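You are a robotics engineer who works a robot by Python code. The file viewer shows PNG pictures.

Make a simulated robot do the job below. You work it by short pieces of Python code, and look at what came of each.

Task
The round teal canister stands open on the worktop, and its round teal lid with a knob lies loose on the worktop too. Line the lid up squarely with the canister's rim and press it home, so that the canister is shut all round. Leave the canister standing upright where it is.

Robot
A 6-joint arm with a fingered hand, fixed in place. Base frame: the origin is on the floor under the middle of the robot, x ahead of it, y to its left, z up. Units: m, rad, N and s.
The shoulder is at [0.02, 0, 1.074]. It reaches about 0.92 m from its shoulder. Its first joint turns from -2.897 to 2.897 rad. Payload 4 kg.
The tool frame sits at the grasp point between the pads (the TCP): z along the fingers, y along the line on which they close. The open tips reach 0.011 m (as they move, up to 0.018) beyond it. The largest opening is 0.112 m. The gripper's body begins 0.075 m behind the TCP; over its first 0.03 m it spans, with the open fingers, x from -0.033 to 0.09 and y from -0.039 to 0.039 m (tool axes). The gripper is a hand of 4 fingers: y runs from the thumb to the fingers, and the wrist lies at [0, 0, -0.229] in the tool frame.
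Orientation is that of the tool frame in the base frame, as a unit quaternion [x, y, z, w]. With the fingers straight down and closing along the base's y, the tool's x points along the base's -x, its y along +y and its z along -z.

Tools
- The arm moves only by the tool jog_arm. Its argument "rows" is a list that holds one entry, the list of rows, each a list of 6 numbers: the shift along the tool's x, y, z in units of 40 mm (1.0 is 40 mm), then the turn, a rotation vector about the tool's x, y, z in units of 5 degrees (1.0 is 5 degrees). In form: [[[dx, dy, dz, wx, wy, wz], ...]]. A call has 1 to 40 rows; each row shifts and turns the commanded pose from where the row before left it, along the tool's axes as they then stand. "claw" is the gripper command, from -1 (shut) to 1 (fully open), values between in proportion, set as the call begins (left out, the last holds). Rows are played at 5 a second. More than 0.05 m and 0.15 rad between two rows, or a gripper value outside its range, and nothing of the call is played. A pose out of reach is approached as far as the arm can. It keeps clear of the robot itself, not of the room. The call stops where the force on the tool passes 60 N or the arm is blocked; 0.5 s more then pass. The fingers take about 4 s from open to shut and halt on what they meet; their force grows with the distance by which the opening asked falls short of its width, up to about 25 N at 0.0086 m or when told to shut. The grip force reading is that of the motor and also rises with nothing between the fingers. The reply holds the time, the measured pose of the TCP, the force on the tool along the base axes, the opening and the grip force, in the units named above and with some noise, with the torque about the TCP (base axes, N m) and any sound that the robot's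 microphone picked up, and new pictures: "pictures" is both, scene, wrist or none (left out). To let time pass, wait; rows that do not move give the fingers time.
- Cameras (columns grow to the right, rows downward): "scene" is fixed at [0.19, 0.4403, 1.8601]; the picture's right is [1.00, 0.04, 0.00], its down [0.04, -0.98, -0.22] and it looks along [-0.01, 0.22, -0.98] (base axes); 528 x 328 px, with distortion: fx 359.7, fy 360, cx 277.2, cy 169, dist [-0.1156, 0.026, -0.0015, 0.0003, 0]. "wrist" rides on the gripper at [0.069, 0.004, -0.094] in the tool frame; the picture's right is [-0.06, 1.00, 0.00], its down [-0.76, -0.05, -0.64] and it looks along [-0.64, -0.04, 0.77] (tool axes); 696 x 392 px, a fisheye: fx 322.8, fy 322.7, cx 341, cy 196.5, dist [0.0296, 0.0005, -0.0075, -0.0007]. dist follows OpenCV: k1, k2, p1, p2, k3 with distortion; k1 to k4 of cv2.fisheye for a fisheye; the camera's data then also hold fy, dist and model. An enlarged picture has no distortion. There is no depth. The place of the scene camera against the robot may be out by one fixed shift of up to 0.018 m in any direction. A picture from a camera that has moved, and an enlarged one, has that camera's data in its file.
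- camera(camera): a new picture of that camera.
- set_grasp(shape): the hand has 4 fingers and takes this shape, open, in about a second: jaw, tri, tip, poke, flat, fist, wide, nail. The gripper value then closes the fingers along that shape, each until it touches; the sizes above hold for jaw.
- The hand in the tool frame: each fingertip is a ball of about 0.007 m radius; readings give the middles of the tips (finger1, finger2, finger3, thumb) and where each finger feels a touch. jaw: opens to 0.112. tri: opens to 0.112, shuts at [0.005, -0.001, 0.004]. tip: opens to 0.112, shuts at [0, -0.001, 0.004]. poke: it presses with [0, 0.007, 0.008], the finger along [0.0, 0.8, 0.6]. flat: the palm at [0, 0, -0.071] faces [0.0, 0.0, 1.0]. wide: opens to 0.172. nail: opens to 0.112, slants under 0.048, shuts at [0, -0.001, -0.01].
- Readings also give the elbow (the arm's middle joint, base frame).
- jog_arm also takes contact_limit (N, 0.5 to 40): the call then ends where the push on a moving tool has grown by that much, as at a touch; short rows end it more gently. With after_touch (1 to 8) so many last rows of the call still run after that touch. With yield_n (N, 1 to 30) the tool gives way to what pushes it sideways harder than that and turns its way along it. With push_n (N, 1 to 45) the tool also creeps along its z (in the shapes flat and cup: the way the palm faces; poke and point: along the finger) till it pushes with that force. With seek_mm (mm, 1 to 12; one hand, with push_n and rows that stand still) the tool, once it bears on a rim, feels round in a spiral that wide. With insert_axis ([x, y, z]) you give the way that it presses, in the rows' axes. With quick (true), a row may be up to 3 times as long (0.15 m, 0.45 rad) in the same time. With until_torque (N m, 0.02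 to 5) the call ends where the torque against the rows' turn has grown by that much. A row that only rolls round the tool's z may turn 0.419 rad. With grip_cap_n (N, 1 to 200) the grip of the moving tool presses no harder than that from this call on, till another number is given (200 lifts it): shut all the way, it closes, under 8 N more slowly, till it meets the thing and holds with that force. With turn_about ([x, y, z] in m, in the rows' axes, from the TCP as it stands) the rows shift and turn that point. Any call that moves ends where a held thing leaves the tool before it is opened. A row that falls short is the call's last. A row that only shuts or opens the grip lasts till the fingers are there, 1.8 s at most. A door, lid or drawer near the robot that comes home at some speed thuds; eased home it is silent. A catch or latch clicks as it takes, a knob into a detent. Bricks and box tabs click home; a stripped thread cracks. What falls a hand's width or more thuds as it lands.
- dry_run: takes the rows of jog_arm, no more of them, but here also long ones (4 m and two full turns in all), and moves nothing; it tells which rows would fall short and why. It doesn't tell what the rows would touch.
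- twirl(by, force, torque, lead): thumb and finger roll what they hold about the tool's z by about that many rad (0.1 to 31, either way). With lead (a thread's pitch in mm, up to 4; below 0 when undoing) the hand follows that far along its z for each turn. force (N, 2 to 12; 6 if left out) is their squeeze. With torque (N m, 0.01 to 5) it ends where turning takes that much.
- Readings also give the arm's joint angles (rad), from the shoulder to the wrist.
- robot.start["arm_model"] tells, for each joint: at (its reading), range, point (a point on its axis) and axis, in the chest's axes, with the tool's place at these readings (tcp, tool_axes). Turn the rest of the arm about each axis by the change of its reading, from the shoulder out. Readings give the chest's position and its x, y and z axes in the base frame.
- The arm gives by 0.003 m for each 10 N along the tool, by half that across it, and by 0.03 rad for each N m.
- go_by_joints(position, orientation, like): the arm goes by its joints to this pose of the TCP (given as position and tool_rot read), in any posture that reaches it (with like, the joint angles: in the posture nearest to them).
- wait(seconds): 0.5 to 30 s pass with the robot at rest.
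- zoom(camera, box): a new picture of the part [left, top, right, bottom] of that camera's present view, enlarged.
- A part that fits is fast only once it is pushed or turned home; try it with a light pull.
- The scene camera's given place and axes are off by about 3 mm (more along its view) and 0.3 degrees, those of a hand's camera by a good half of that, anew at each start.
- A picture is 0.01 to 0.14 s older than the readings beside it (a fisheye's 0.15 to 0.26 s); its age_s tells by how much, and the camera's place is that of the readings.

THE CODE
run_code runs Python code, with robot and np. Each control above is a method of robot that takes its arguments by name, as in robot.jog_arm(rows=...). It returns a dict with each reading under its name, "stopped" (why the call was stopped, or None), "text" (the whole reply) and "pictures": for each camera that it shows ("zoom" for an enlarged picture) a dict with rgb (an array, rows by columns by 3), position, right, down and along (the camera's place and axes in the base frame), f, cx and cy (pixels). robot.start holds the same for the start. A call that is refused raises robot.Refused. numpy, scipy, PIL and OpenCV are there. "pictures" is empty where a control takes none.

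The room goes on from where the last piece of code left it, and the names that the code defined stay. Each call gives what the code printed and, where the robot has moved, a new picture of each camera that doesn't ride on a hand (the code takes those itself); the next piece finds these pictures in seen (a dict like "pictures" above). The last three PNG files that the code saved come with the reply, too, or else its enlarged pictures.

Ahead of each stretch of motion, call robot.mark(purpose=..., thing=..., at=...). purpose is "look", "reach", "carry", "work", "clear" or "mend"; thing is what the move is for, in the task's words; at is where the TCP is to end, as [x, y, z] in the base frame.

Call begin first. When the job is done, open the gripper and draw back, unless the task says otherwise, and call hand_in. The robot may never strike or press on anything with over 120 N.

Request:
begin()

```text
The code runs in /workdir/runs/start0.
clock: 0.0
position: [0.2644, 0.2993, 1.2221]
tool_rot: [0.001, 1.0, 0.0, -0.001]
force: [-0.3, -0.4, 0.5]
torque: [-0.03, 0.02, 0.0]
grip_width: 0.1119
grip_force: 0.0
shape: jaw
fingertips: [[0.0188, 0.0612, 0.0057], [-0.0002, 0.0625, 0.0055], [-0.0188, 0.0615, 0.0052], [0.0003, -0.0651, 0.0028]]
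joint angles: [-0.883, 0.119, 0.0, 1.592, -0.009, 1.431, -0.679]
elbow: [0.0705, 0.064, 1.4556]
chest position: [0.0006, -0.0006, 1.0749]
chest axes: [[1.0, -0.0002, 0.0], [0.0002, 1.0, 0.0], [0.0, 0.0, 1.0]]
at 0 s; pictures: scene
```

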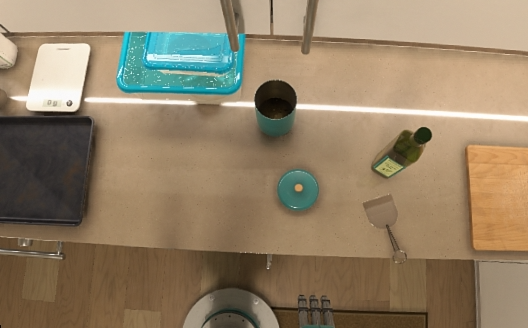

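```python
import pprint
s=robot.start
for k,v in s.items():
    if k!='pictures': print(k, v)
for k,p in s['pictures'].items():
    print(k,{a:b for a,b in p.items() if a!='rgb'})
from PIL import Image
z1=robot.zoom(camera='scene',box=[236,70,316,150])
z2=robot.zoom(camera='scene',box=[264,156,332,224])
w=robot.camera(camera='wrist')
for n,z in (('z1',z1),('z2',z2),('w',w)):
    for k,p in z['pictures'].items():
        print(n,k,p['rgb'].shape,{a:b for a,b in p.items() if a!='rgb'})
        Image.fromarray(p['rgb']).save(n+'.png')
```

```text
stopped None
text clock: 0.0
position: [0.2644, 0.2993, 1.2221]
tool_rot: [0.001, 1.0, 0.0, -0.001]
force: [-0.3, -0.4, 0.5]
torque: [-0.03, 0.02, 0.0]
grip_width: 0.1119
grip_force: 0.0
shape: jaw
fingertips: [[0.0188, 0.0612, 0.0057], [-0.0002, 0.0625, 0.0055], [-0.0188, 0.0615, 0.0052], [0.0003, -0.0651, 0.0028]]
joint angles: [-0.883, 0.119, 0.0, 1.592, -0.009, 1.431, -0.679]
elbow: [0.0705, 0.064, 1.4556]
chest position: [0.0006, -0.0006, 1.0749]
chest axes: [[1.0, -0.0002, 0.0], [0.0002, 1.0, 0.0], [0.0, 0.0, 1.0]]
clock 0.0
position [0.2644, 0.2993, 1.2221]
tool_rot [0.001, 1.0, 0.0, -0.001]
force [-0.3, -0.4, 0.5]
torque [-0.03, 0.02, 0.0]
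grip_width 0.1119
grip_force 0.0
shape jaw
fingertips [[0.0188, 0.0612, 0.0057], [-0.0002, 0.0625, 0.0055], [-0.0188, 0.0615, 0.0052], [0.0003, -0.0651, 0.0028]]
joint angles [-0.883, 0.119, 0.0, 1.592, -0.009, 1.431, -0.679]
elbow [0.0705, 0.064, 1.4556]
chest position [0.0006, -0.0006, 1.0749]
chest axes [[1.0, -0.0002, 0.0], [0.0002, 1.0, 0.0], [0.0, 0.0, 1.0]]
arm_model {'at': [-0.88296, 0.11886, 0.0, 1.59191, -0.00855, 1.431, -0.67893], 'range': [[-2.86234, 2.86234], [-1.46608, 2.05949], [0.0, 0.0], [0.03491, 2.56563], [-1.46608, 1.46608], [-2.00713, 2.00713], [-3.00197, 3.00197]], 'point': [[0.02, 0.0, -0.1647], [0.02, 0.0, 0.0], [0.0288, 0.0107, 0.1157], [0.0727, 0.0642, 0.3813], [0.2168, 0.2395, 0.387], [0.2651, 0.2993, 0.3762], [0.265, 0.2993, 0.3062]], 'axis': [[0.0, 0.0, -1.0], [-0.7726, 0.6349, 0.0], [0.0, 0.0, 0.0], [-0.7726, 0.6349, 0.0], [-0.0886, -0.1078, -0.9902], [-0.778, 0.6283, 0.0012], [-0.001, 0.0007, -1.0]], 'slides': [False, False, False, False, False, False, False], 'tcp': [0.2649, 0.2994, 0.1474], 'tool_axes': [[-1.0, 0.0004, 0.001], [0.0004, 1.0, 0.0007], [-0.001, 0.0007, -1.0]]}
scene {'position': array([0.19  , 0.4403, 1.8601]), 'right': array([0.999 , 0.0444, 0.    ]), 'down': array([ 0.0433, -0.9751, -0.2174]), 'along': array([-0.0096,  0.2172, -0.9761]), 'f': 359.7, 'cx': 277.2, 'cy': 169.0, 'fy': 360.0, 'dist': array([-0.1156,  0.026 , -0.0015,  0.0003,  0.    ]), 'model': 'radial', 'age_s': 0.079}
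wrist {'position': array([0.1953, 0.3046, 1.3153]), 'right': array([0.0655, 0.9978, 0.0011]), 'down': array([ 0.7656, -0.051 ,  0.6412]), 'along': array([ 0.6399, -0.0411, -0.7673]), 'f': 322.8, 'cx': 341.0, 'cy': 196.5, 'fy': 322.7, 'dist': array([ 0.0296,  0.0005, -0.0075, -0.0007]), 'model': 'fisheye', 'age_s': 0.181}
z1 zoom (328, 528, 3) {'position': array([0.19  , 0.4403, 1.8601]), 'right': array([0.999 , 0.0444, 0.    ]), 'down': array([ 0.0433, -0.9751, -0.2174]), 'along': array([-0.0096,  0.2172, -0.9761]), 'f': 1461.8, 'cx': 268.8, 'cy': 405.5, 'age_s': 0.079}
z2 zoom (328, 528, 3) {'position': array([0.19  , 0.4403, 1.8601]), 'right': array([0.999 , 0.0444, 0.    ]), 'down': array([ 0.0433, -0.9751, -0.2174]), 'along': array([-0.0096,  0.2172, -0.9761]), 'f': 1729.5, 'cx': 163.2, 'cy': 62.3, 'age_s': 0.079}
w wrist (392, 696, 3) {'position': array([0.1953, 0.3046, 1.3153]), 'right': array([0.0655, 0.9978, 0.0011]), 'down': array([ 0.7656, -0.051 ,  0.6412]), 'along': array([ 0.6399, -0.0411, -0.7673]), 'f': 322.8, 'cx': 341.0, 'cy': 196.5, 'fy': 322.7, 'dist': array([ 0.0296,  0.0005, -0.0075, -0.0007]), 'model': 'fisheye', 'age_s': 0.181}
at 0 s; pictures: z1.png, z2.png, w.png
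```

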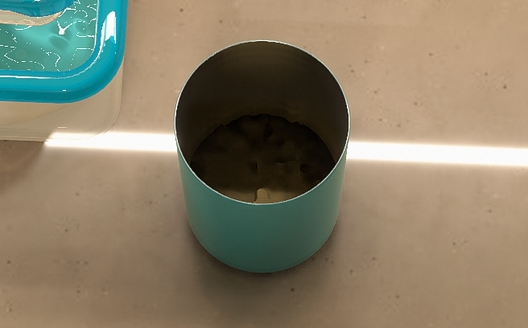

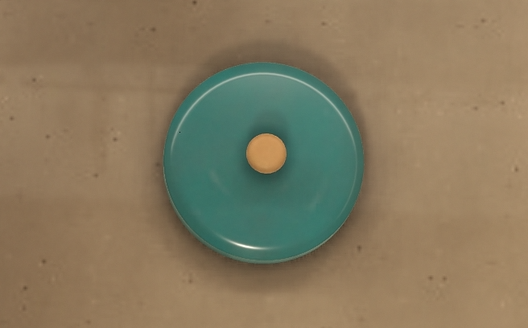

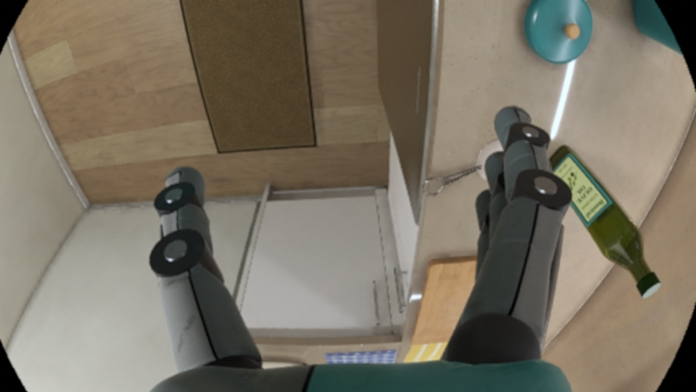

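```python
import cv2
def Z(cam,box,name=None,scale=1):
    z=robot.zoom(camera=cam,box=box)['pictures']['zoom']
    if name:
        im=Image.fromarray(z['rgb'])
        if scale!=1: im=im.resize((im.width*scale,im.height*scale),Image.BICUBIC)
        im.save(name+'.png')
    return z
def info(p): print({a:b for a,b in p.items() if a!='rgb'}, p['rgb'].shape)
wz=Z('wrist',[505,0,615,72],'wz',2); info(wz)
wz2=Z('wrist',[600,0,696,70],'wz2',1); info(wz2)
sc=robot.camera(camera='scene')['pictures']['scene']
Image.fromarray(sc['rgb']).resize((1584,984),Image.BICUBIC).save('sc.png')
```

```text
{'position': array([0.1953, 0.3046, 1.3153]), 'right': array([0.0655, 0.9978, 0.0011]), 'down': array([ 0.7656, -0.051 ,  0.6412]), 'along': array([ 0.6399, -0.0411, -0.7673]), 'f': 931.2, 'cx': -541.8, 'cy': 997.2, 'age_s': 0.181} (696, 696, 3)
{'position': array([0.1953, 0.3046, 1.3153]), 'right': array([0.0655, 0.9978, 0.0011]), 'down': array([ 0.7656, -0.051 ,  0.6412]), 'along': array([ 0.6399, -0.0411, -0.7673]), 'f': 430.2, 'cx': -226.8, 'cy': 922.5, 'age_s': 0.181} (696, 696, 3)
at 0 s; pictures: wz.png, wz2.png, sc.png
```

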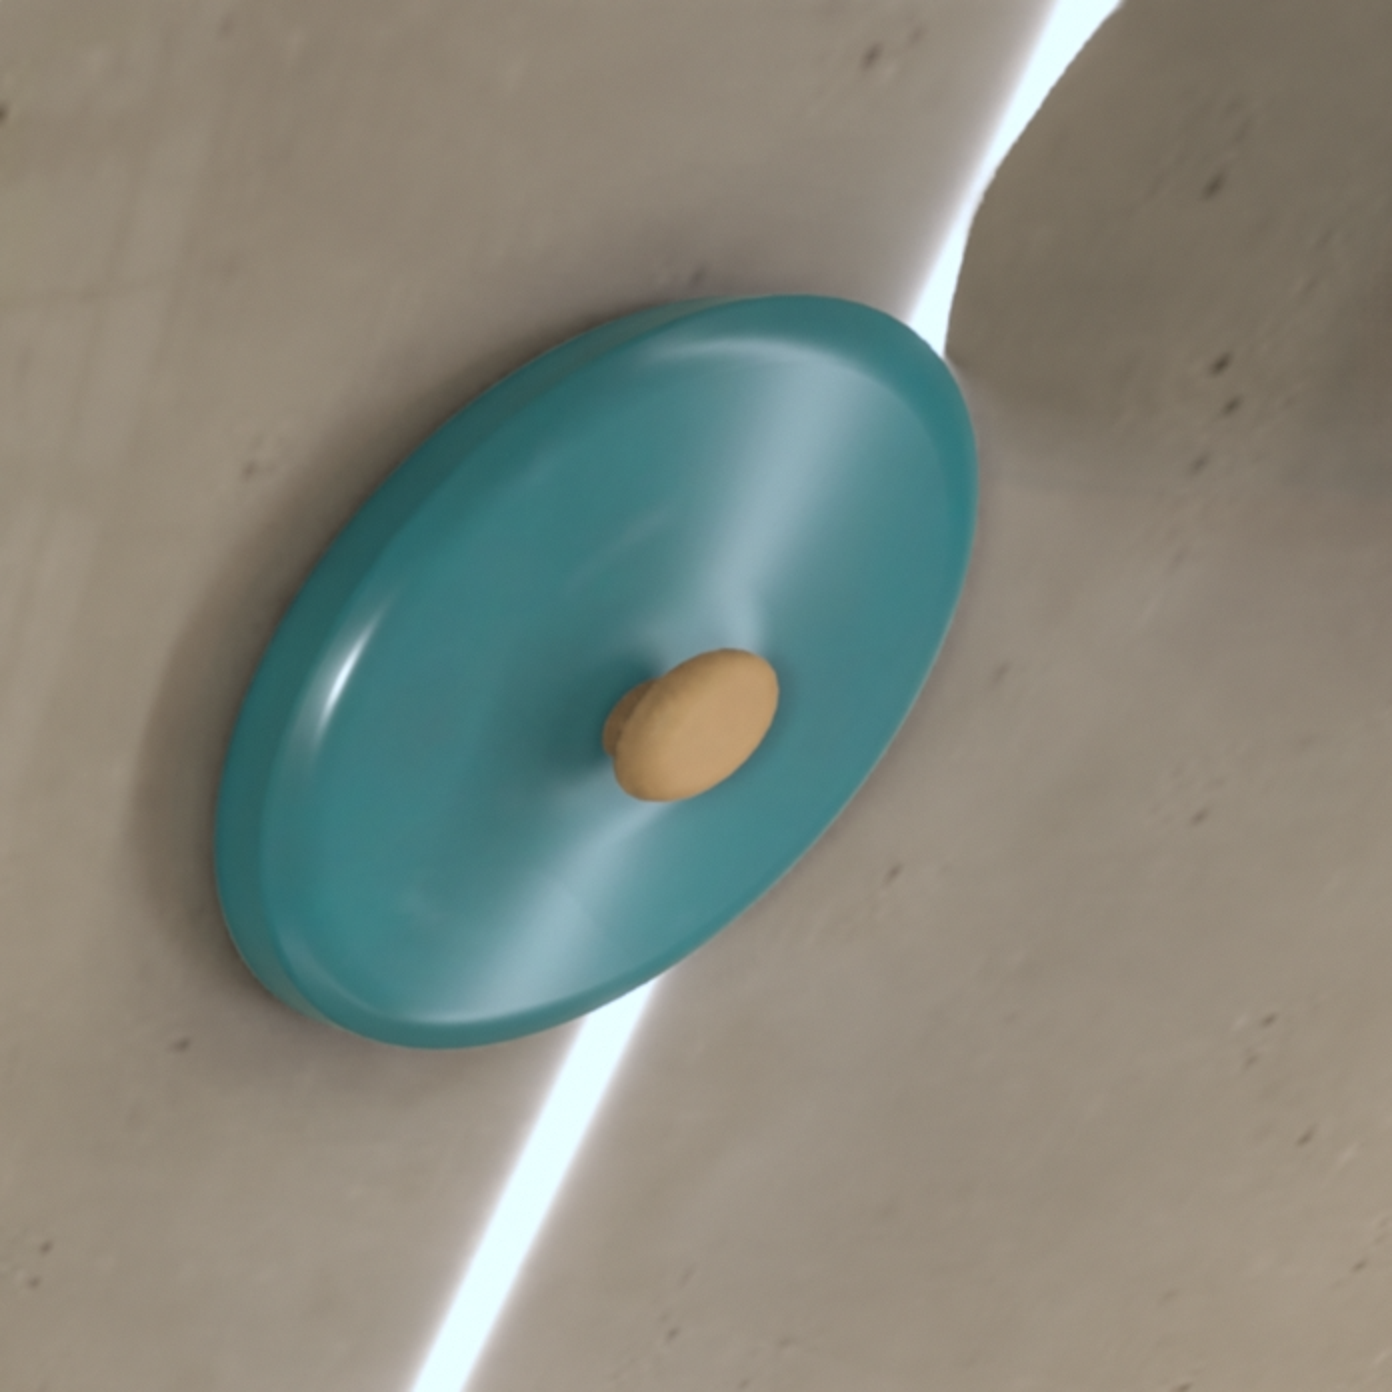

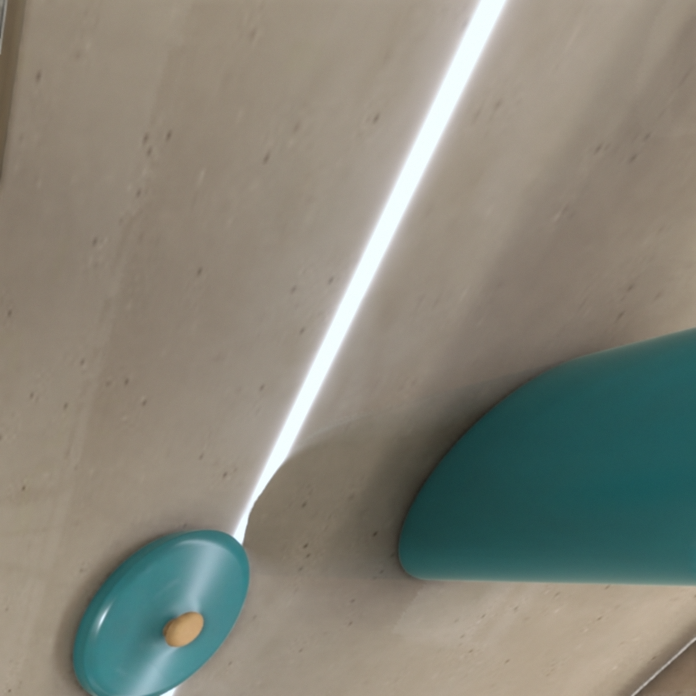

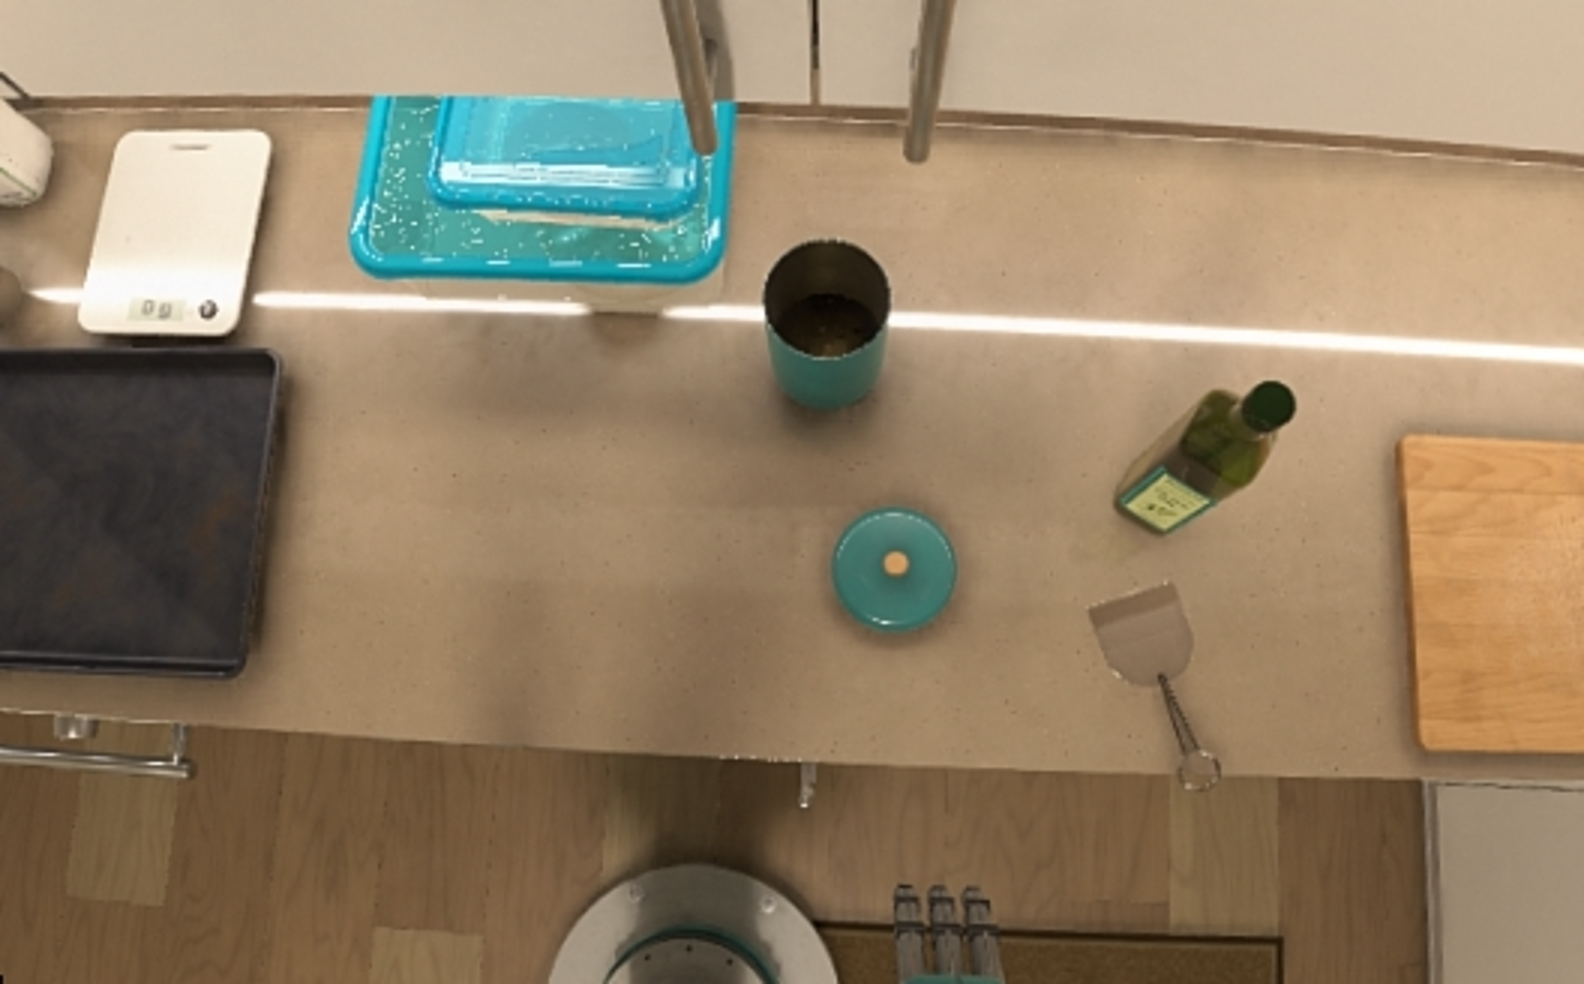

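```python
def ray(p,u,v):
    if p.get('model')=='radial':
        K=np.array([[p['f'],0,p['cx']],[0,p['fy'],p['cy']],[0,0,1]])
        x,y=cv2.undistortPoints(np.array([[[u,v]]],float),K,np.array(p['dist']))[0,0]
    elif p.get('model')=='fisheye':
        K=np.array([[p['f'],0,p['cx']],[0,p['fy'],p['cy']],[0,0,1]])
        x,y=cv2.fisheye.undistortPoints(np.array([[[u,v]]],float),K,np.array(p['dist']))[0,0]
    else:
        x,y=(u-p['cx'])/p['f'],(v-p['cy'])/p['f']
    d=x*p['right']+y*p['down']+p['along']
    return np.array(p['position']),d/np.linalg.norm(d)
def tri(rs):
    A=np.zeros((3,3));b=np.zeros(3)
    for o,d in rs:
        M=np.eye(3)-np.outer(d,d);A+=M;b+=M@o
    X=np.linalg.solve(A,b)
    return X,[ (np.eye(3)-np.outer(d,d))@(X-o) for o,d in rs]
def onz(p,u,v,z):
    o,d=ray(p,u,v);return o+d*(z-o[2])/d[2]
def proj(p,X):
    X=np.atleast_2d(X)-p['position']
    c=np.stack([X@p['right'],X@p['down'],X@p['along']],1)
    return np.stack([p['cx']+p['f']*c[:,0]/c[:,2],p['cy']+p['f']*c[:,1]/c[:,2]],1)
np.set_printoptions(precision=4,suppress=True)
Z1=z1['pictures']['zoom'];Z2=z2['pictures']['zoom']
print(tri([ray(Z2,266.3,153.3),ray(wz,705/2,727/2)]))
for z in (0.88,0.9,0.92,0.94):
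    a=onz(Z2,163,163,z);b=onz(Z2,364,163,z);print(z,(a+b)/2,np.linalg.norm(a-b))
for z in (1.0,1.03,1.06,1.09):
    a=onz(Z1,175,122,z);b=onz(Z1,350,122,z);c=onz(Z1,262,41,z);d=onz(Z1,262,204,z);print(z,(a+b)/2,np.linalg.norm(a-b),(c+d)/2,np.linalg.norm(c-d))
for z in (0.88,0.9,0.92):print(onz(Z1,262,272,z))
fz=Z('scene',[285,280,345,328],'fz',2);info(fz)
hz=Z('scene',[200,0,340,70],'hz',2);info(hz)
```

```text
(array([0.2443, 0.5947, 0.9499]), [array([ 0.0062, -0.001 ,  0.0002]), array([-0.0062,  0.001 , -0.0002])])
0.88 [0.2404 0.6019 0.88  ] 0.11519929596726687
0.9 [0.2394 0.5986 0.9   ] 0.11284852980121717
0.92 [0.2384 0.5953 0.92  ] 0.11049776363516746
0.94 [0.2373 0.592  0.94  ] 0.10814699746911771
1.0 [0.1695 0.8143 1.    ] 0.11024912360103874 [0.1691 0.8147 1.    ] 0.10995533896959218
1.03 [0.1702 0.8013 1.03  ] 0.10640367108617864 [0.1699 0.8016 1.03  ] 0.10612013356430483
1.06 [0.1709 0.7882 1.06  ] 0.10255821857131854 [0.1706 0.7886 1.06  ] 0.10228492815901724
1.09 [0.1716 0.7752 1.09  ] 0.09871276605645846 [0.1713 0.7755 1.09  ] 0.09844972275372976
[0.1713 0.754  0.88  ]
[0.1717 0.7476 0.9   ]
[0.1721 0.7412 0.92  ]
{'position': array([0.19  , 0.4403, 1.8601]), 'right': array([0.999 , 0.0444, 0.    ]), 'down': array([ 0.0433, -0.9751, -0.2174]), 'along': array([-0.0096,  0.2172, -0.9761]), 'f': 2305.0, 'cx': 15.4, 'cy': -719.8, 'age_s': 0.079} (328, 528, 3)
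{'position': array([0.19  , 0.4403, 1.8601]), 'right': array([0.999 , 0.0444, 0.    ]), 'down': array([ 0.0433, -0.9751, -0.2174]), 'along': array([-0.0096,  0.2172, -0.9761]), 'f': 1318.0, 'cx': 291.6, 'cy': 665.3, 'age_s': 0.079} (328, 528, 3)
at 0 s; pictures: fz.png, hz.png
```

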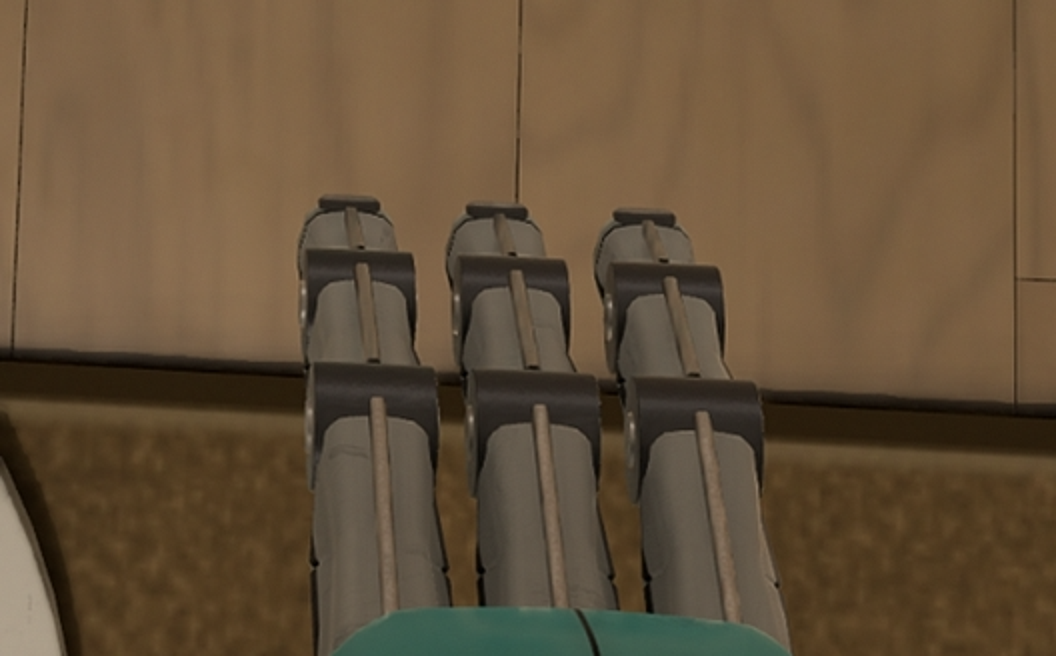

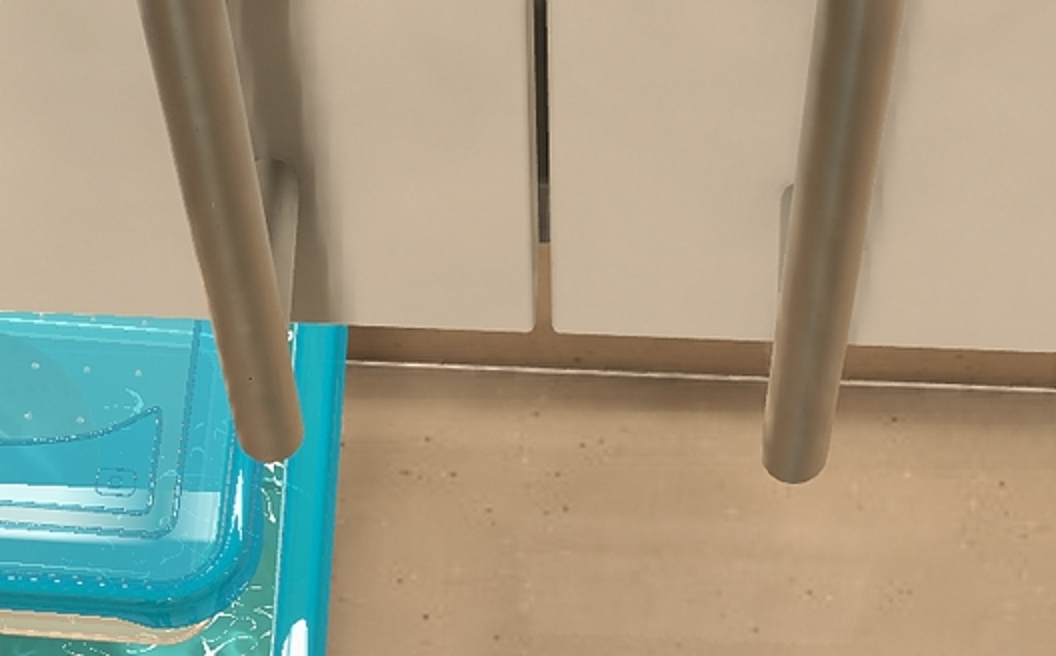

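```python
from scipy.spatial.transform import Rotation as Rot
R0=Rot.from_quat(s['tool_rot']).as_matrix();P0=np.array(s['position'])
tips=np.array(s['fingertips'])@R0.T+P0
print(tips, proj(fz,tips)*2)
for u,v in ((347,243),(494,252),(643,258)): print(onz(fz,u/2,v/2,1.2166))
for z in (1.35,1.4,1.45,1.5): print('cab edge',onz(hz,272,166,z),'handle',onz(hz,397,236,z),onz(hz,135,226,z))
print('wall', onz(hz,272,186,0.91))
wz3=Z('wrist',[640,0,696,60],'wz3',1); info(wz3)
wz4=Z('wrist',[560,120,696,330],'wz4',1); info(wz4)
wz5=Z('wrist',[400,120,520,220],'wz5',1); info(wz5)
```

```text
[[0.2457 0.3605 1.2164]
 [0.2647 0.3618 1.2166]
 [0.2833 0.3608 1.2169]
 [0.264  0.2342 1.2193]] [[ 424.3736  222.7931]
 [ 568.2253  219.6284]
 [ 708.9454  234.7298]
 [ 545.3586 1290.4282]]
[0.2356 0.3576 1.2166]
[0.255  0.3573 1.2166]
[0.2747 0.3575 1.2166]
cab edge [0.1667 0.7747 1.35  ] handle [0.2217 0.7436 1.35  ] [0.1094 0.7434 1.35  ]
cab edge [0.169  0.7419 1.4   ] handle [0.2186 0.7139 1.4   ] [0.1173 0.7137 1.4   ]
cab edge [0.1713 0.7092 1.45  ] handle [0.2155 0.6842 1.45  ] [0.1252 0.684  1.45  ]
cab edge [0.1735 0.6764 1.5   ] handle [0.2123 0.6544 1.5   ] [0.1331 0.6543 1.5   ]
wall [0.1474 1.0452 0.91  ]
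{'position': array([0.1953, 0.3046, 1.3153]), 'right': array([0.0655, 0.9978, 0.0011]), 'down': array([ 0.7656, -0.051 ,  0.6412]), 'along': array([ 0.6399, -0.0411, -0.7673]), 'f': 463.2, 'cx': -297.5, 'cy': 993.3, 'age_s': 0.181} (696, 696, 3)
{'position': array([0.1953, 0.3046, 1.3153]), 'right': array([0.0655, 0.9978, 0.0011]), 'down': array([ 0.7656, -0.051 ,  0.6412]), 'along': array([ 0.6399, -0.0411, -0.7673]), 'f': 271.9, 'cx': 112.7, 'cy': 112.7, 'age_s': 0.181} (696, 696, 3)
{'position': array([0.1953, 0.3046, 1.3153]), 'right': array([0.0655, 0.9978, 0.0011]), 'down': array([ 0.7656, -0.051 ,  0.6412]), 'along': array([ 0.6399, -0.0411, -0.7673]), 'f': 1581.6, 'cx': -292.7, 'cy': 495.5, 'age_s': 0.181} (696, 696, 3)
at 0 s; pictures: wz3.png, wz4.png, wz5.png
```

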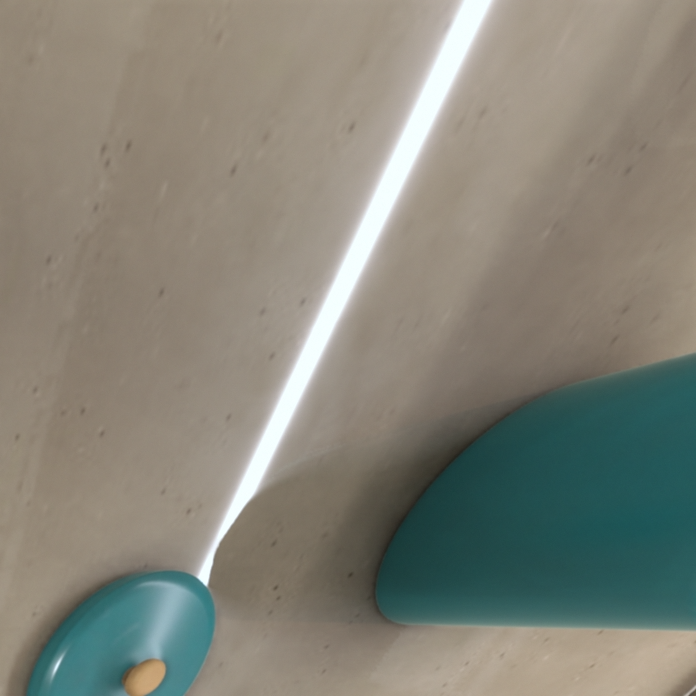

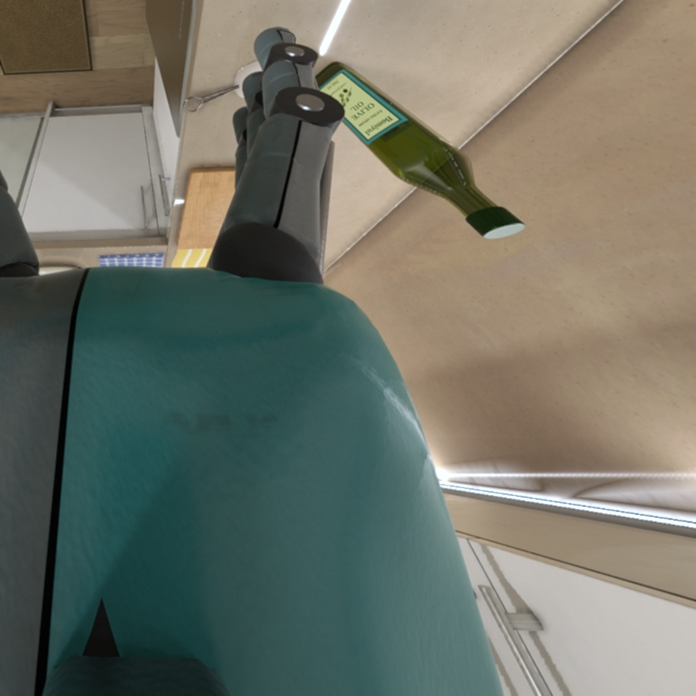

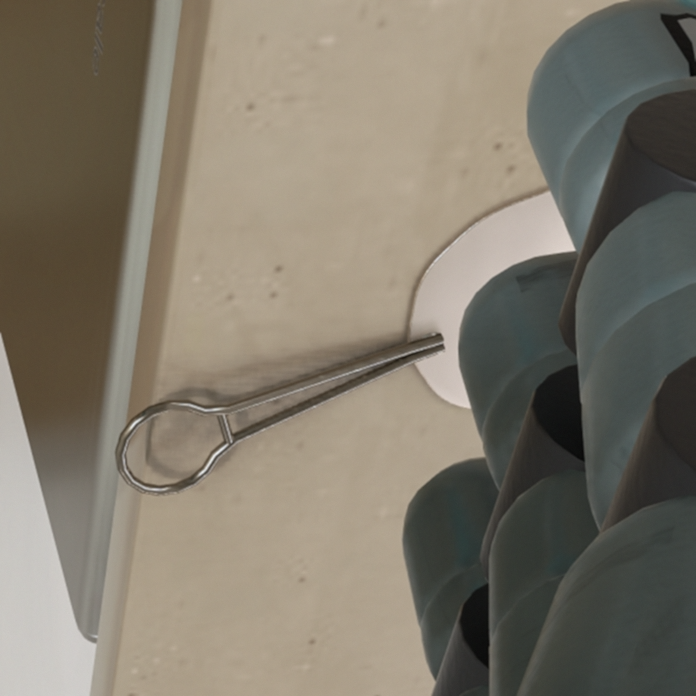

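```python
o1,d1=ray(hz,100,158);_,d2=ray(hz,520,176)
n=np.cross(d1,d2);n/=np.linalg.norm(n);print(n)
for u,v in ((696,608),(580,571),(470,537)):
    o,d=ray(wz4,u,v);t=((o1+[0.01,0.004,0])-o)@n/(d@n);print(o+t*d)
def shifted(p,sh):
    q=dict(p);q['position']=np.array(p['position'])+np.array(sh);return q
def ortho(p,z,x0,x1,y0,y1,res=0.0005):
    xs=np.arange(x0,x1,res);ys=np.arange(y1,y0,-res)
    X,Y=np.meshgrid(xs,ys)
    uv=proj(p,np.stack([X.ravel(),Y.ravel(),np.full(X.size,z)],1)).astype(np.float32)
    return cv2.remap(p['rgb'],uv[:,0].reshape(X.shape),uv[:,1].reshape(X.shape),cv2.INTER_CUBIC)
sz=Z('scene',[235,130,365,230]);info(sz)
wz6=Z('wrist',[460,0,620,100]);info(wz6)
a=ortho(shifted(sz,[0.011,0.004,0]),0.91,0.1,0.42,0.48,0.78);b=ortho(wz6,0.91,0.1,0.42,0.48,0.78)
Image.fromarray(np.hstack([a,b])).save('o.png')
wz7=Z('wrist',[610,290,696,392],'wz7',1); info(wz7)
```

```text
[-0.0029 -0.8361 -0.5485]
[0.6698 0.7424 1.4032]
[0.7589 0.7427 1.4023]
[0.9019 0.7426 1.4017]
{'position': array([0.19  , 0.4403, 1.8601]), 'right': array([0.999 , 0.0444, 0.    ]), 'down': array([ 0.0433, -0.9751, -0.2174]), 'along': array([-0.0096,  0.2172, -0.9761]), 'f': 1171.6, 'cx': 188.4, 'cy': 127.6, 'age_s': 0.079} (328, 528, 3)
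{'position': array([0.1953, 0.3046, 1.3153]), 'right': array([0.0655, 0.9978, 0.0011]), 'down': array([ 0.7656, -0.051 ,  0.6412]), 'along': array([ 0.6399, -0.0411, -0.7673]), 'f': 711.0, 'cx': -281.6, 'cy': 806.4, 'age_s': 0.181} (696, 696, 3)
{'position': array([0.1953, 0.3046, 1.3153]), 'right': array([0.0655, 0.9978, 0.0011]), 'down': array([ 0.7656, -0.051 ,  0.6412]), 'along': array([ 0.6399, -0.0411, -0.7673]), 'f': 395.8, 'cx': -152.9, 'cy': -152.9, 'age_s': 0.181} (696, 696, 3)
at 0 s; pictures: o.png, wz7.png
```

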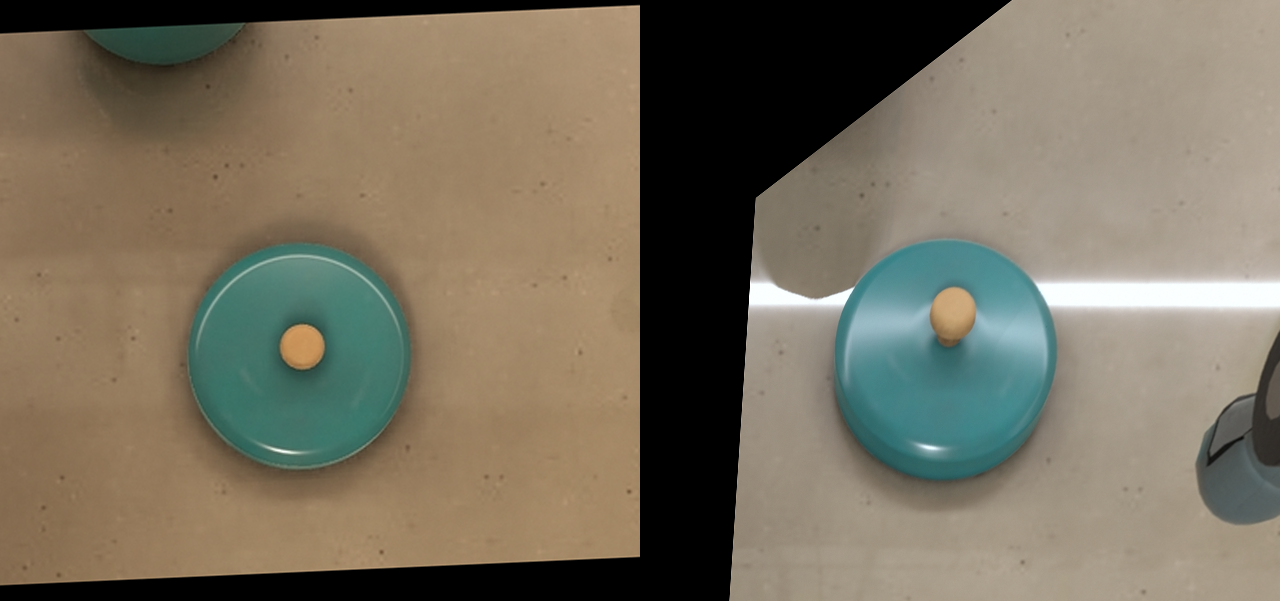

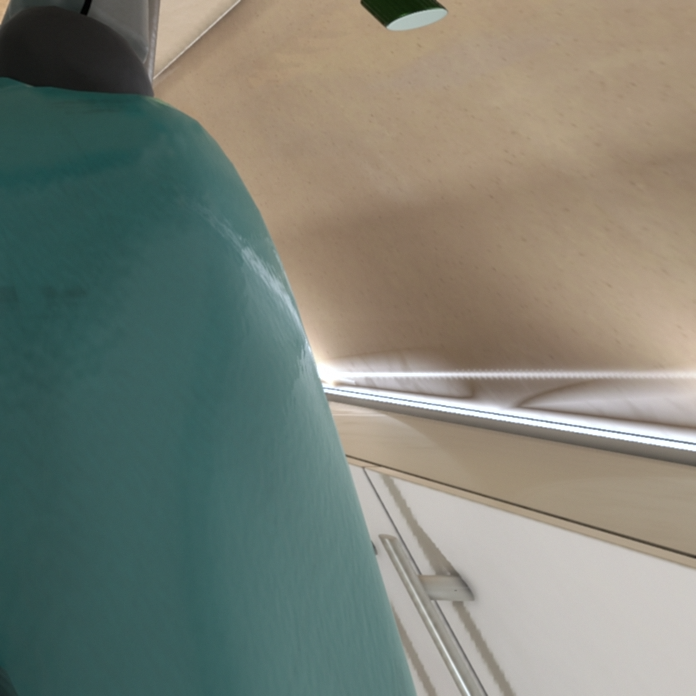

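```python
from scipy.optimize import least_squares
pairs=[((215,177),(222,196)),((226,165),(233,185)),((170,210),(177,228)),((363,195),(367,213)),((350,90),(355,111)),((407,448),(408,460)),((381,552),(382,562)),((133,338),(141,352)),((486,477),(486,489)),((542,184),(541,203)),((316,37),(321,60))]
def refine(im,u,v,r=4):
    g=cv2.cvtColor(im,cv2.COLOR_RGB2GRAY).astype(float)
    d=cv2.GaussianBlur(g,(0,0),5)-cv2.GaussianBlur(g,(0,0),1.2)
    w=d[v-r:v+r+1,u-r:u+r+1];w=np.clip(w-0.5*w.max(),0,None)
    yy,xx=np.mgrid[-r:r+1,-r:r+1]
    return u+(w*xx).sum()/w.sum(),v+(w*yy).sum()/w.sum()
obs=[]
for pa,pb in pairs:
    ua,va=refine(a,*pa);ub,vb=refine(b,*pb)
    A=proj(shifted(sz,[0.011,0.004,0]),[0.1+ua*.0005,0.78-va*.0005,0.91])[0]
    B=proj(wz6,[0.1+ub*.0005,0.78-vb*.0005,0.91])[0]
    obs.append((A,B))
def corr(p,x):
    q=dict(p);q['position']=np.array(p['position'])+x[:3]
    R=Rot.from_rotvec(x[3:6]).as_matrix()
    for k in('right','down','along'):q[k]=R@np.array(p[k])
    return q
def res(x):
    S=corr(sz,x[:6]);W=corr(wz6,x[6:12]);z=x[12];r=[]
    for A,B in obs: r+=list((onz(S,*A,z)-onz(W,*B,z))[:2]/0.0004)
    F=corr(fz,x[:6])
    for t,(u,v) in zip(tips,((347,243),(494,252),(643,258))): r+=list((onz(F,u/2,v/2,t[2])-t)[:2]/np.array([0.001,0.002]))
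    r+=list(x[:3]/0.01)+list(x[3:6]/0.004)+list(x[6:9]/0.0015)+list(x[9:12]/0.0025)
    return np.array(r)
f=least_squares(res,np.r_[np.zeros(12),0.9]);print(f.x,np.sqrt(np.diag(np.linalg.inv(f.jac.T@f.jac))),f.cost)
xs=f.x[:6];xw=f.x[6:12]
print('knob',tri([ray(corr(Z2,xs),266.3,153.3),ray(corr(wz,xw),705/2,727/2)]))
kz=Z('wrist',[558,20,584,42],'kz',1);info(kz)
cz=Z('scene',[248,76,304,140],'cz',3);info(cz)
```

```text
[ 0.0092  0.0024 -0.0117  0.0005 -0.0029 -0.0029 -0.0011 -0.0007  0.0002
  0.0008  0.0007  0.0012  0.9026] [0.0025 0.0027 0.0073 0.0035 0.0033 0.0023 0.0012 0.0012 0.0015 0.002
 0.0019 0.0021 0.0064] 3.0558248877930287
knob (array([0.2498, 0.5971, 0.9457]), [array([-0.0002,  0.    , -0.    ]), array([ 0.0002, -0.    ,  0.    ])])
{'position': array([0.1953, 0.3046, 1.3153]), 'right': array([0.0655, 0.9978, 0.0011]), 'down': array([ 0.7656, -0.051 ,  0.6412]), 'along': array([ 0.6399, -0.0411, -0.7673]), 'f': 2596.4, 'cx': -2121.8, 'cy': 2126.1, 'age_s': 0.181} (696, 696, 3)
{'position': array([0.19  , 0.4403, 1.8601]), 'right': array([0.999 , 0.0444, 0.    ]), 'down': array([ 0.0433, -0.9751, -0.2174]), 'along': array([-0.0096,  0.2172, -0.9761]), 'f': 1828.8, 'cx': 270.3, 'cy': 475.7, 'age_s': 0.079} (328, 528, 3)
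at 0 s; pictures: kz.png, cz.png
```

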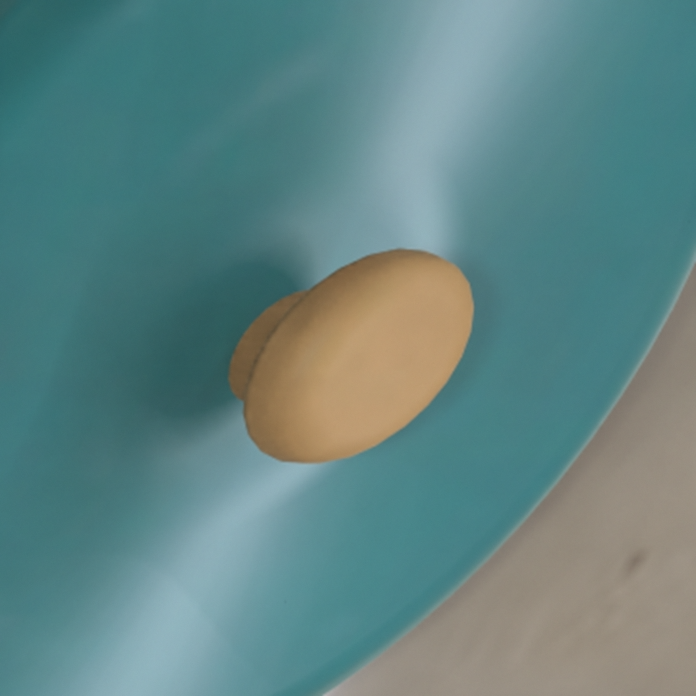

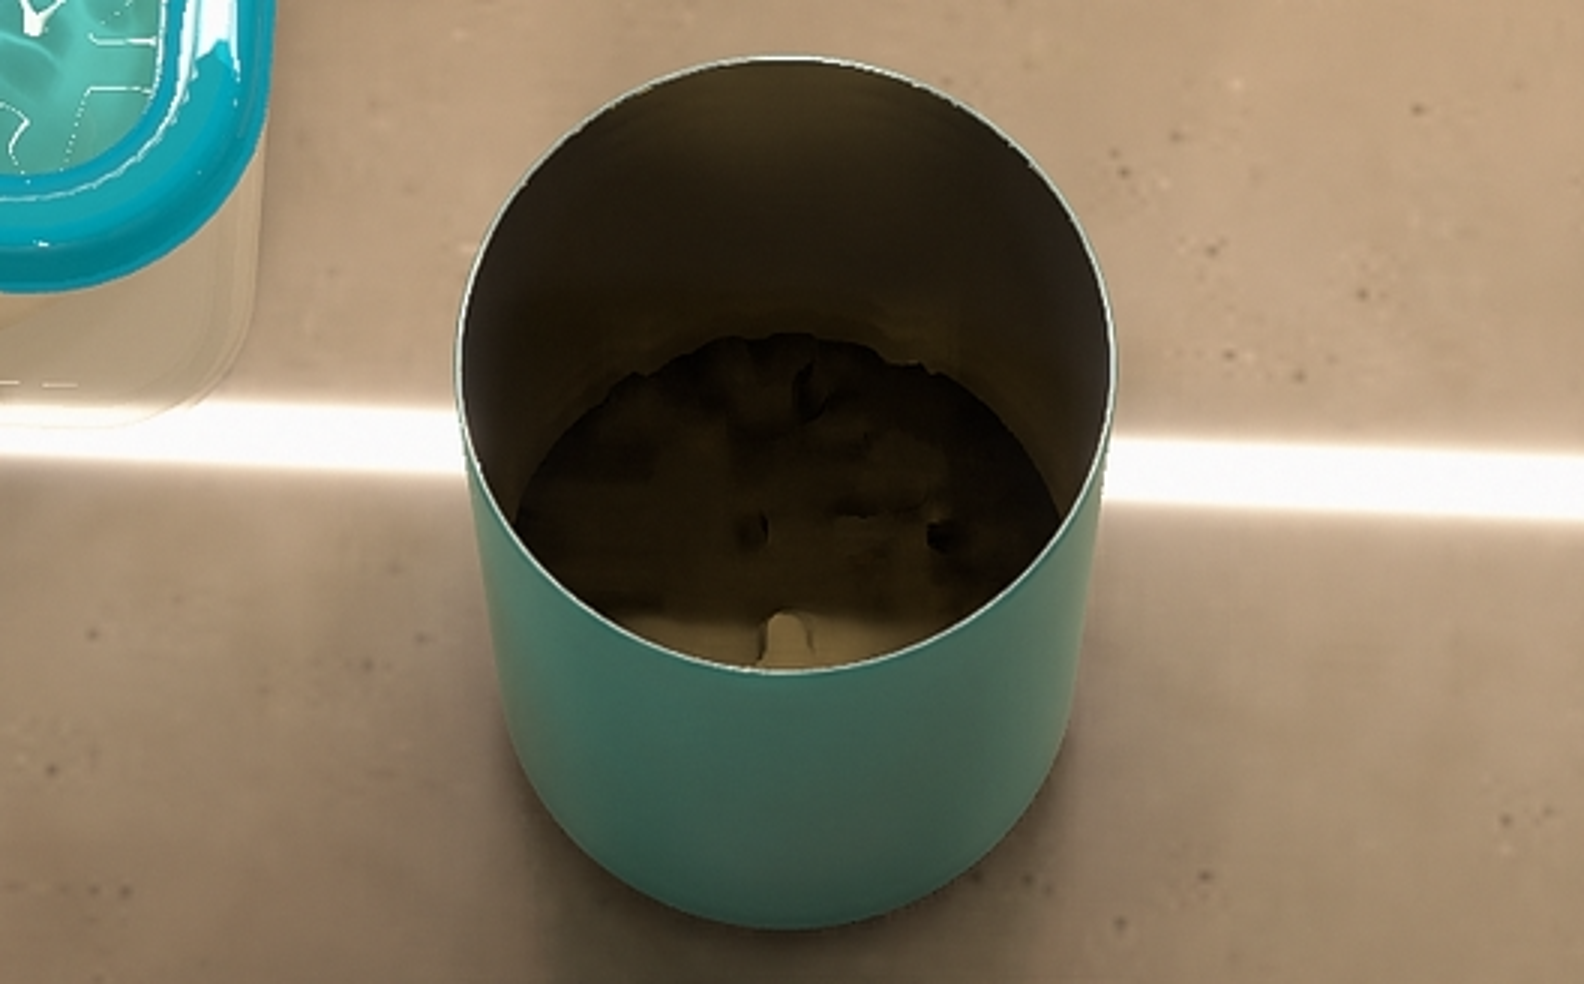

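```python
C=corr(cz,xs)
rim=[(455,365),(1116,365),(785,56),(783,675)]
base=[(785,930),(620,868),(950,872)]
def px(u,v,s): return (u+.5)/s-.5,(v+.5)/s-.5
def r2(x):
    r=[np.linalg.norm(onz(C,*px(u,v,3),x[2])[:2]-x[:2])-x[3] for u,v in rim]
    r+=[np.linalg.norm(onz(C,*px(u,v,3),0.9035)[:2]-x[:2])-x[3] for u,v in base[:1]]
    return r
f=least_squares(r2,[0.18,0.8,1.05,0.05]);print(f.x,f.fun)
K=corr(kz,xw)
for nm,(u,v) in dict(top=(372,355),head=(358,356),stem=(300,357)).items():
    o,d=ray(K,u,v);t=(0.5971-o[1])/d[1];print(nm,o+t*d)
S2=corr(Z2,xs)
for z in (0.91,0.92):
    a_=onz(S2,163,163,z);b_=onz(S2,364,163,z);print(z,(a_+b_)/2,np.linalg.norm(a_-b_))
print('knob dia',np.linalg.norm(onz(S2,246,153,.94)-onz(S2,286.5,153,.94)))
am=s['arm_model'];CH=np.array([0,0,1.0745])
def fk(q):
    pts=np.array(am['point']);axs=np.array(am['axis']);tcp=np.array(am['tcp']);T=np.array(am['tool_axes']).T
    pts=pts.copy();axs=axs.copy()
    for i in range(7):
        if np.linalg.norm(axs[i])<.5: continue
        R=Rot.from_rotvec(axs[i]/np.linalg.norm(axs[i])*(q[i]-am['at'][i])).as_matrix();c=pts[i].copy()
        pts[i+1:]=(pts[i+1:]-c)@R.T+c;axs[i+1:]=axs[i+1:]@R.T;tcp=R@(tcp-c)+c;T=R@T
    return tcp+CH,T,pts+CH
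idx=[0,1,3,4,5,6]
def ik(P,R,q0=None):
    q0=np.array(am['at'] if q0 is None else q0)
    def r(x):
        q=np.zeros(7);q[idx]=x;p,T,_=fk(q)
        return np.r_[p-P,0.3*Rot.from_matrix(T@R.T).as_rotvec()]
    rg=np.array(am['range'])[idx]
    f=least_squares(r,q0[idx],bounds=(rg[:,0],rg[:,1]));q=np.zeros(7);q[idx]=f.x
    return q,np.linalg.norm(f.fun)
def ori(az,th):
    az,th=np.radians([az,th]);r=np.array([np.cos(az),np.sin(az),0]);u=np.array([0,0,1.])
    z=r*np.sin(th)-u*np.cos(th);x=r*np.cos(th)+u*np.sin(th)
    return np.stack([x,np.cross(z,x),z],1)
for th in (35,40,45,50,55):
    for P,az in (([0.25,0.597,0.94],69),([0.18,0.795,1.08],78.6),([0.18,0.795,1.125],78.6)):
        q,e=ik(np.array(P),ori(az,th));p=fk(q)[2];print(th,P,q,round(e,4),'elbow',p[3],'wrist',p[5])
```

```text
[0.1827 0.7976 1.0343 0.0526] [-0.0001 -0.0001  0.0001  0.0001 -0.    ]
top [0.2492 0.5971 0.9454]
head [0.2495 0.5971 0.9434]
stem [0.2504 0.5971 0.9345]
0.91 [0.2506 0.5977 0.91  ] 0.11033722764619573
0.92 [0.2501 0.5961 0.92  ] 0.10916136933516354
knob dia 0.021548997063127608
35 [0.25, 0.597, 0.94] [-1.2027  0.737   0.      1.7182 -0.0009  0.0755  1.5695] 0.0 elbow [0.1239 0.2693 1.3371] wrist [0.203  0.4746 1.1275]
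35 [0.18, 0.795, 1.08] [-1.3724  1.2007  0.      0.2188  0.0007  1.0914  1.5707] 0.0102 elbow [0.094  0.3683 1.1803] wrist [0.1518 0.655  1.2626]
35 [0.18, 0.795, 1.125] [-1.3724  1.1423  0.      0.2188  0.0007  1.1284  1.5707] 0.0211 elbow [0.0927 0.3616 1.202 ] wrist [0.1494 0.6431 1.3013]
40 [0.25, 0.597, 0.94] [-1.2026  0.7308  0.      1.79   -0.001  -0.0772  1.5694] 0.0 elbow [0.1233 0.2678 1.3389] wrist [0.1973 0.4598 1.1153]
40 [0.18, 0.795, 1.08] [-1.3724  1.0939  0.      0.4825  0.0006  0.8671  1.5708] 0.0 elbow [0.0914 0.3551 1.2197] wrist [0.151  0.6509 1.2553]
40 [0.18, 0.795, 1.125] [-1.3724  1.1487  0.      0.2188  0.0008  1.0647  1.5706] 0.0059 elbow [0.0928 0.3624 1.1997] wrist [0.1497 0.6445 1.2971]
45 [0.25, 0.597, 0.94] [-1.2025  0.7323  0.      1.8542 -0.0013 -0.2302  1.5692] 0.0 elbow [0.1235 0.2682 1.3385] wrist [0.1921 0.446  1.1019]
45 [0.18, 0.795, 1.08] [-1.3724  0.9928  0.      0.7462  0.0005  0.6173  1.5709] 0.0 elbow [0.0881 0.3389 1.2555] wrist [0.148  0.6365 1.2419]
45 [0.18, 0.795, 1.125] [-1.3724  1.002   0.      0.578   0.0006  0.7762  1.5708] 0.0 elbow [0.0884 0.3406 1.2523] wrist [0.148  0.6365 1.2869]
50 [0.25, 0.597, 0.94] [-1.2024  0.7417  0.      1.9106 -0.0015 -0.3832  1.569 ] 0.0 elbow [0.1244 0.2704 1.3358] wrist [0.1872 0.4334 1.0872]
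50 [0.18, 0.795, 1.08] [-1.3724  0.9392  0.      0.909   0.0005  0.4209  1.571 ] 0.0 elbow [0.0861 0.3289 1.2738] wrist [0.1454 0.6233 1.2272]
50 [0.18, 0.795, 1.125] [-1.3724  0.9218  0.      0.7967  0.0006  0.5505  1.5709] 0.0 elbow [0.0854 0.3255 1.2796] wrist [0.1454 0.6233 1.2722]
55 [0.25, 0.597, 0.94] [-1.2023  0.7587  0.      1.9587 -0.0019 -0.5357  1.5687] 0.0 elbow [0.126  0.2745 1.3308] wrist [0.1829 0.4221 1.0713]
55 [0.18, 0.795, 1.08] [-1.3724  0.9062  0.      1.0319  0.0005  0.2437  1.571 ] 0.0 elbow [0.0848 0.3223 1.2848] wrist [0.143  0.6113 1.2113]
55 [0.18, 0.795, 1.125] [-1.3724  0.8756  0.      0.945   0.0006  0.3611  1.571 ] 0.0 elbow [0.0835 0.3159 1.2947] wrist [0.143  0.6113 1.2563]
at 0 s; pictures: none, as the robot has not moved
```

```python
TH=43
def azof(P): return np.degrees(np.arctan2(P[1],P[0]-0.02))
def rows_for(P,R,poses):
    rows=[]
    for p,r in poses:
        d=R.T@(p-P);w=Rot.from_matrix(R.T@r).as_rotvec()
        rows.append([float(v) for v in np.r_[d/0.04,np.degrees(w)/5]]);P,R=p,r
    return rows
def pose(r): return np.array(r['position']),Rot.from_quat(r['tool_rot']).as_matrix()
def ease(n,ramp=0.25):
    t=(np.arange(n)+.5)/n;v=np.minimum(1,np.minimum(t,1-t)/ramp);return np.cumsum(v)/v.sum()
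knob=np.array([0.2498,0.597,0.940])
Rg=ori(azof(knob),TH)
Ppre=knob-0.045*Rg[:,2]+[0,0,0.03]
qpre,e=ik(Ppre,Rg);print(Ppre,qpre,e)
q0=np.array(am['at'])
p00,R00,_=fk(q0)
poses=[]
for t in ease(22):
    p,R,_=fk(q0+(qpre-q0)*t);poses.append((p,R))
rows=rows_for(p00,R00,poses)
print(np.array([p for p,_ in poses])[::3])
print(max(np.linalg.norm(r[:3])*.04 for r in rows),max(np.radians(np.linalg.norm(r[3:])*5) for r in rows))
print(robot.dry_run(rows=[rows])['text'])
# whole route
ex=[]
for P in ([0.2498,0.597,0.94],[0.245,0.61,1.0],[0.235,0.64,1.07],[0.21,0.71,1.10],[0.183,0.797,1.10],[0.183,0.797,1.05]):
    ex.append((np.array(P),ori(azof(P),TH)))
print(robot.dry_run(rows=[rows_for(p00,R00,poses+ex)])['text'])
```

```text
[0.2388 0.5684 1.0029] [-1.2034  0.5581  0.      1.9172  0.0001 -0.0841  1.5708] 1.1046596388250923e-14
[[0.2655 0.3013 1.2204]
 [0.2738 0.329  1.1985]
 [0.2845 0.3844 1.1548]
 [0.2863 0.4394 1.1113]
 [0.2791 0.4889 1.0715]
 [0.2637 0.5313 1.036 ]
 [0.2457 0.5601 1.0106]
 [0.2388 0.5684 1.0029]]
0.02539935627535628 0.12911150445626393
every row is in reach
fingertips at the last pose, as now bent (base frame): [[0.303, 0.562, 1.012], [0.298, 0.549, 0.999], [0.293, 0.537, 0.986], [0.18, 0.593, 1.001]]
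every row is in reach
fingertips at the last pose, as now bent (base frame): [[0.247, 0.802, 1.059], [0.244, 0.788, 1.046], [0.241, 0.775, 1.033], [0.121, 0.812, 1.048]]
at 0 s; pictures: scene
```

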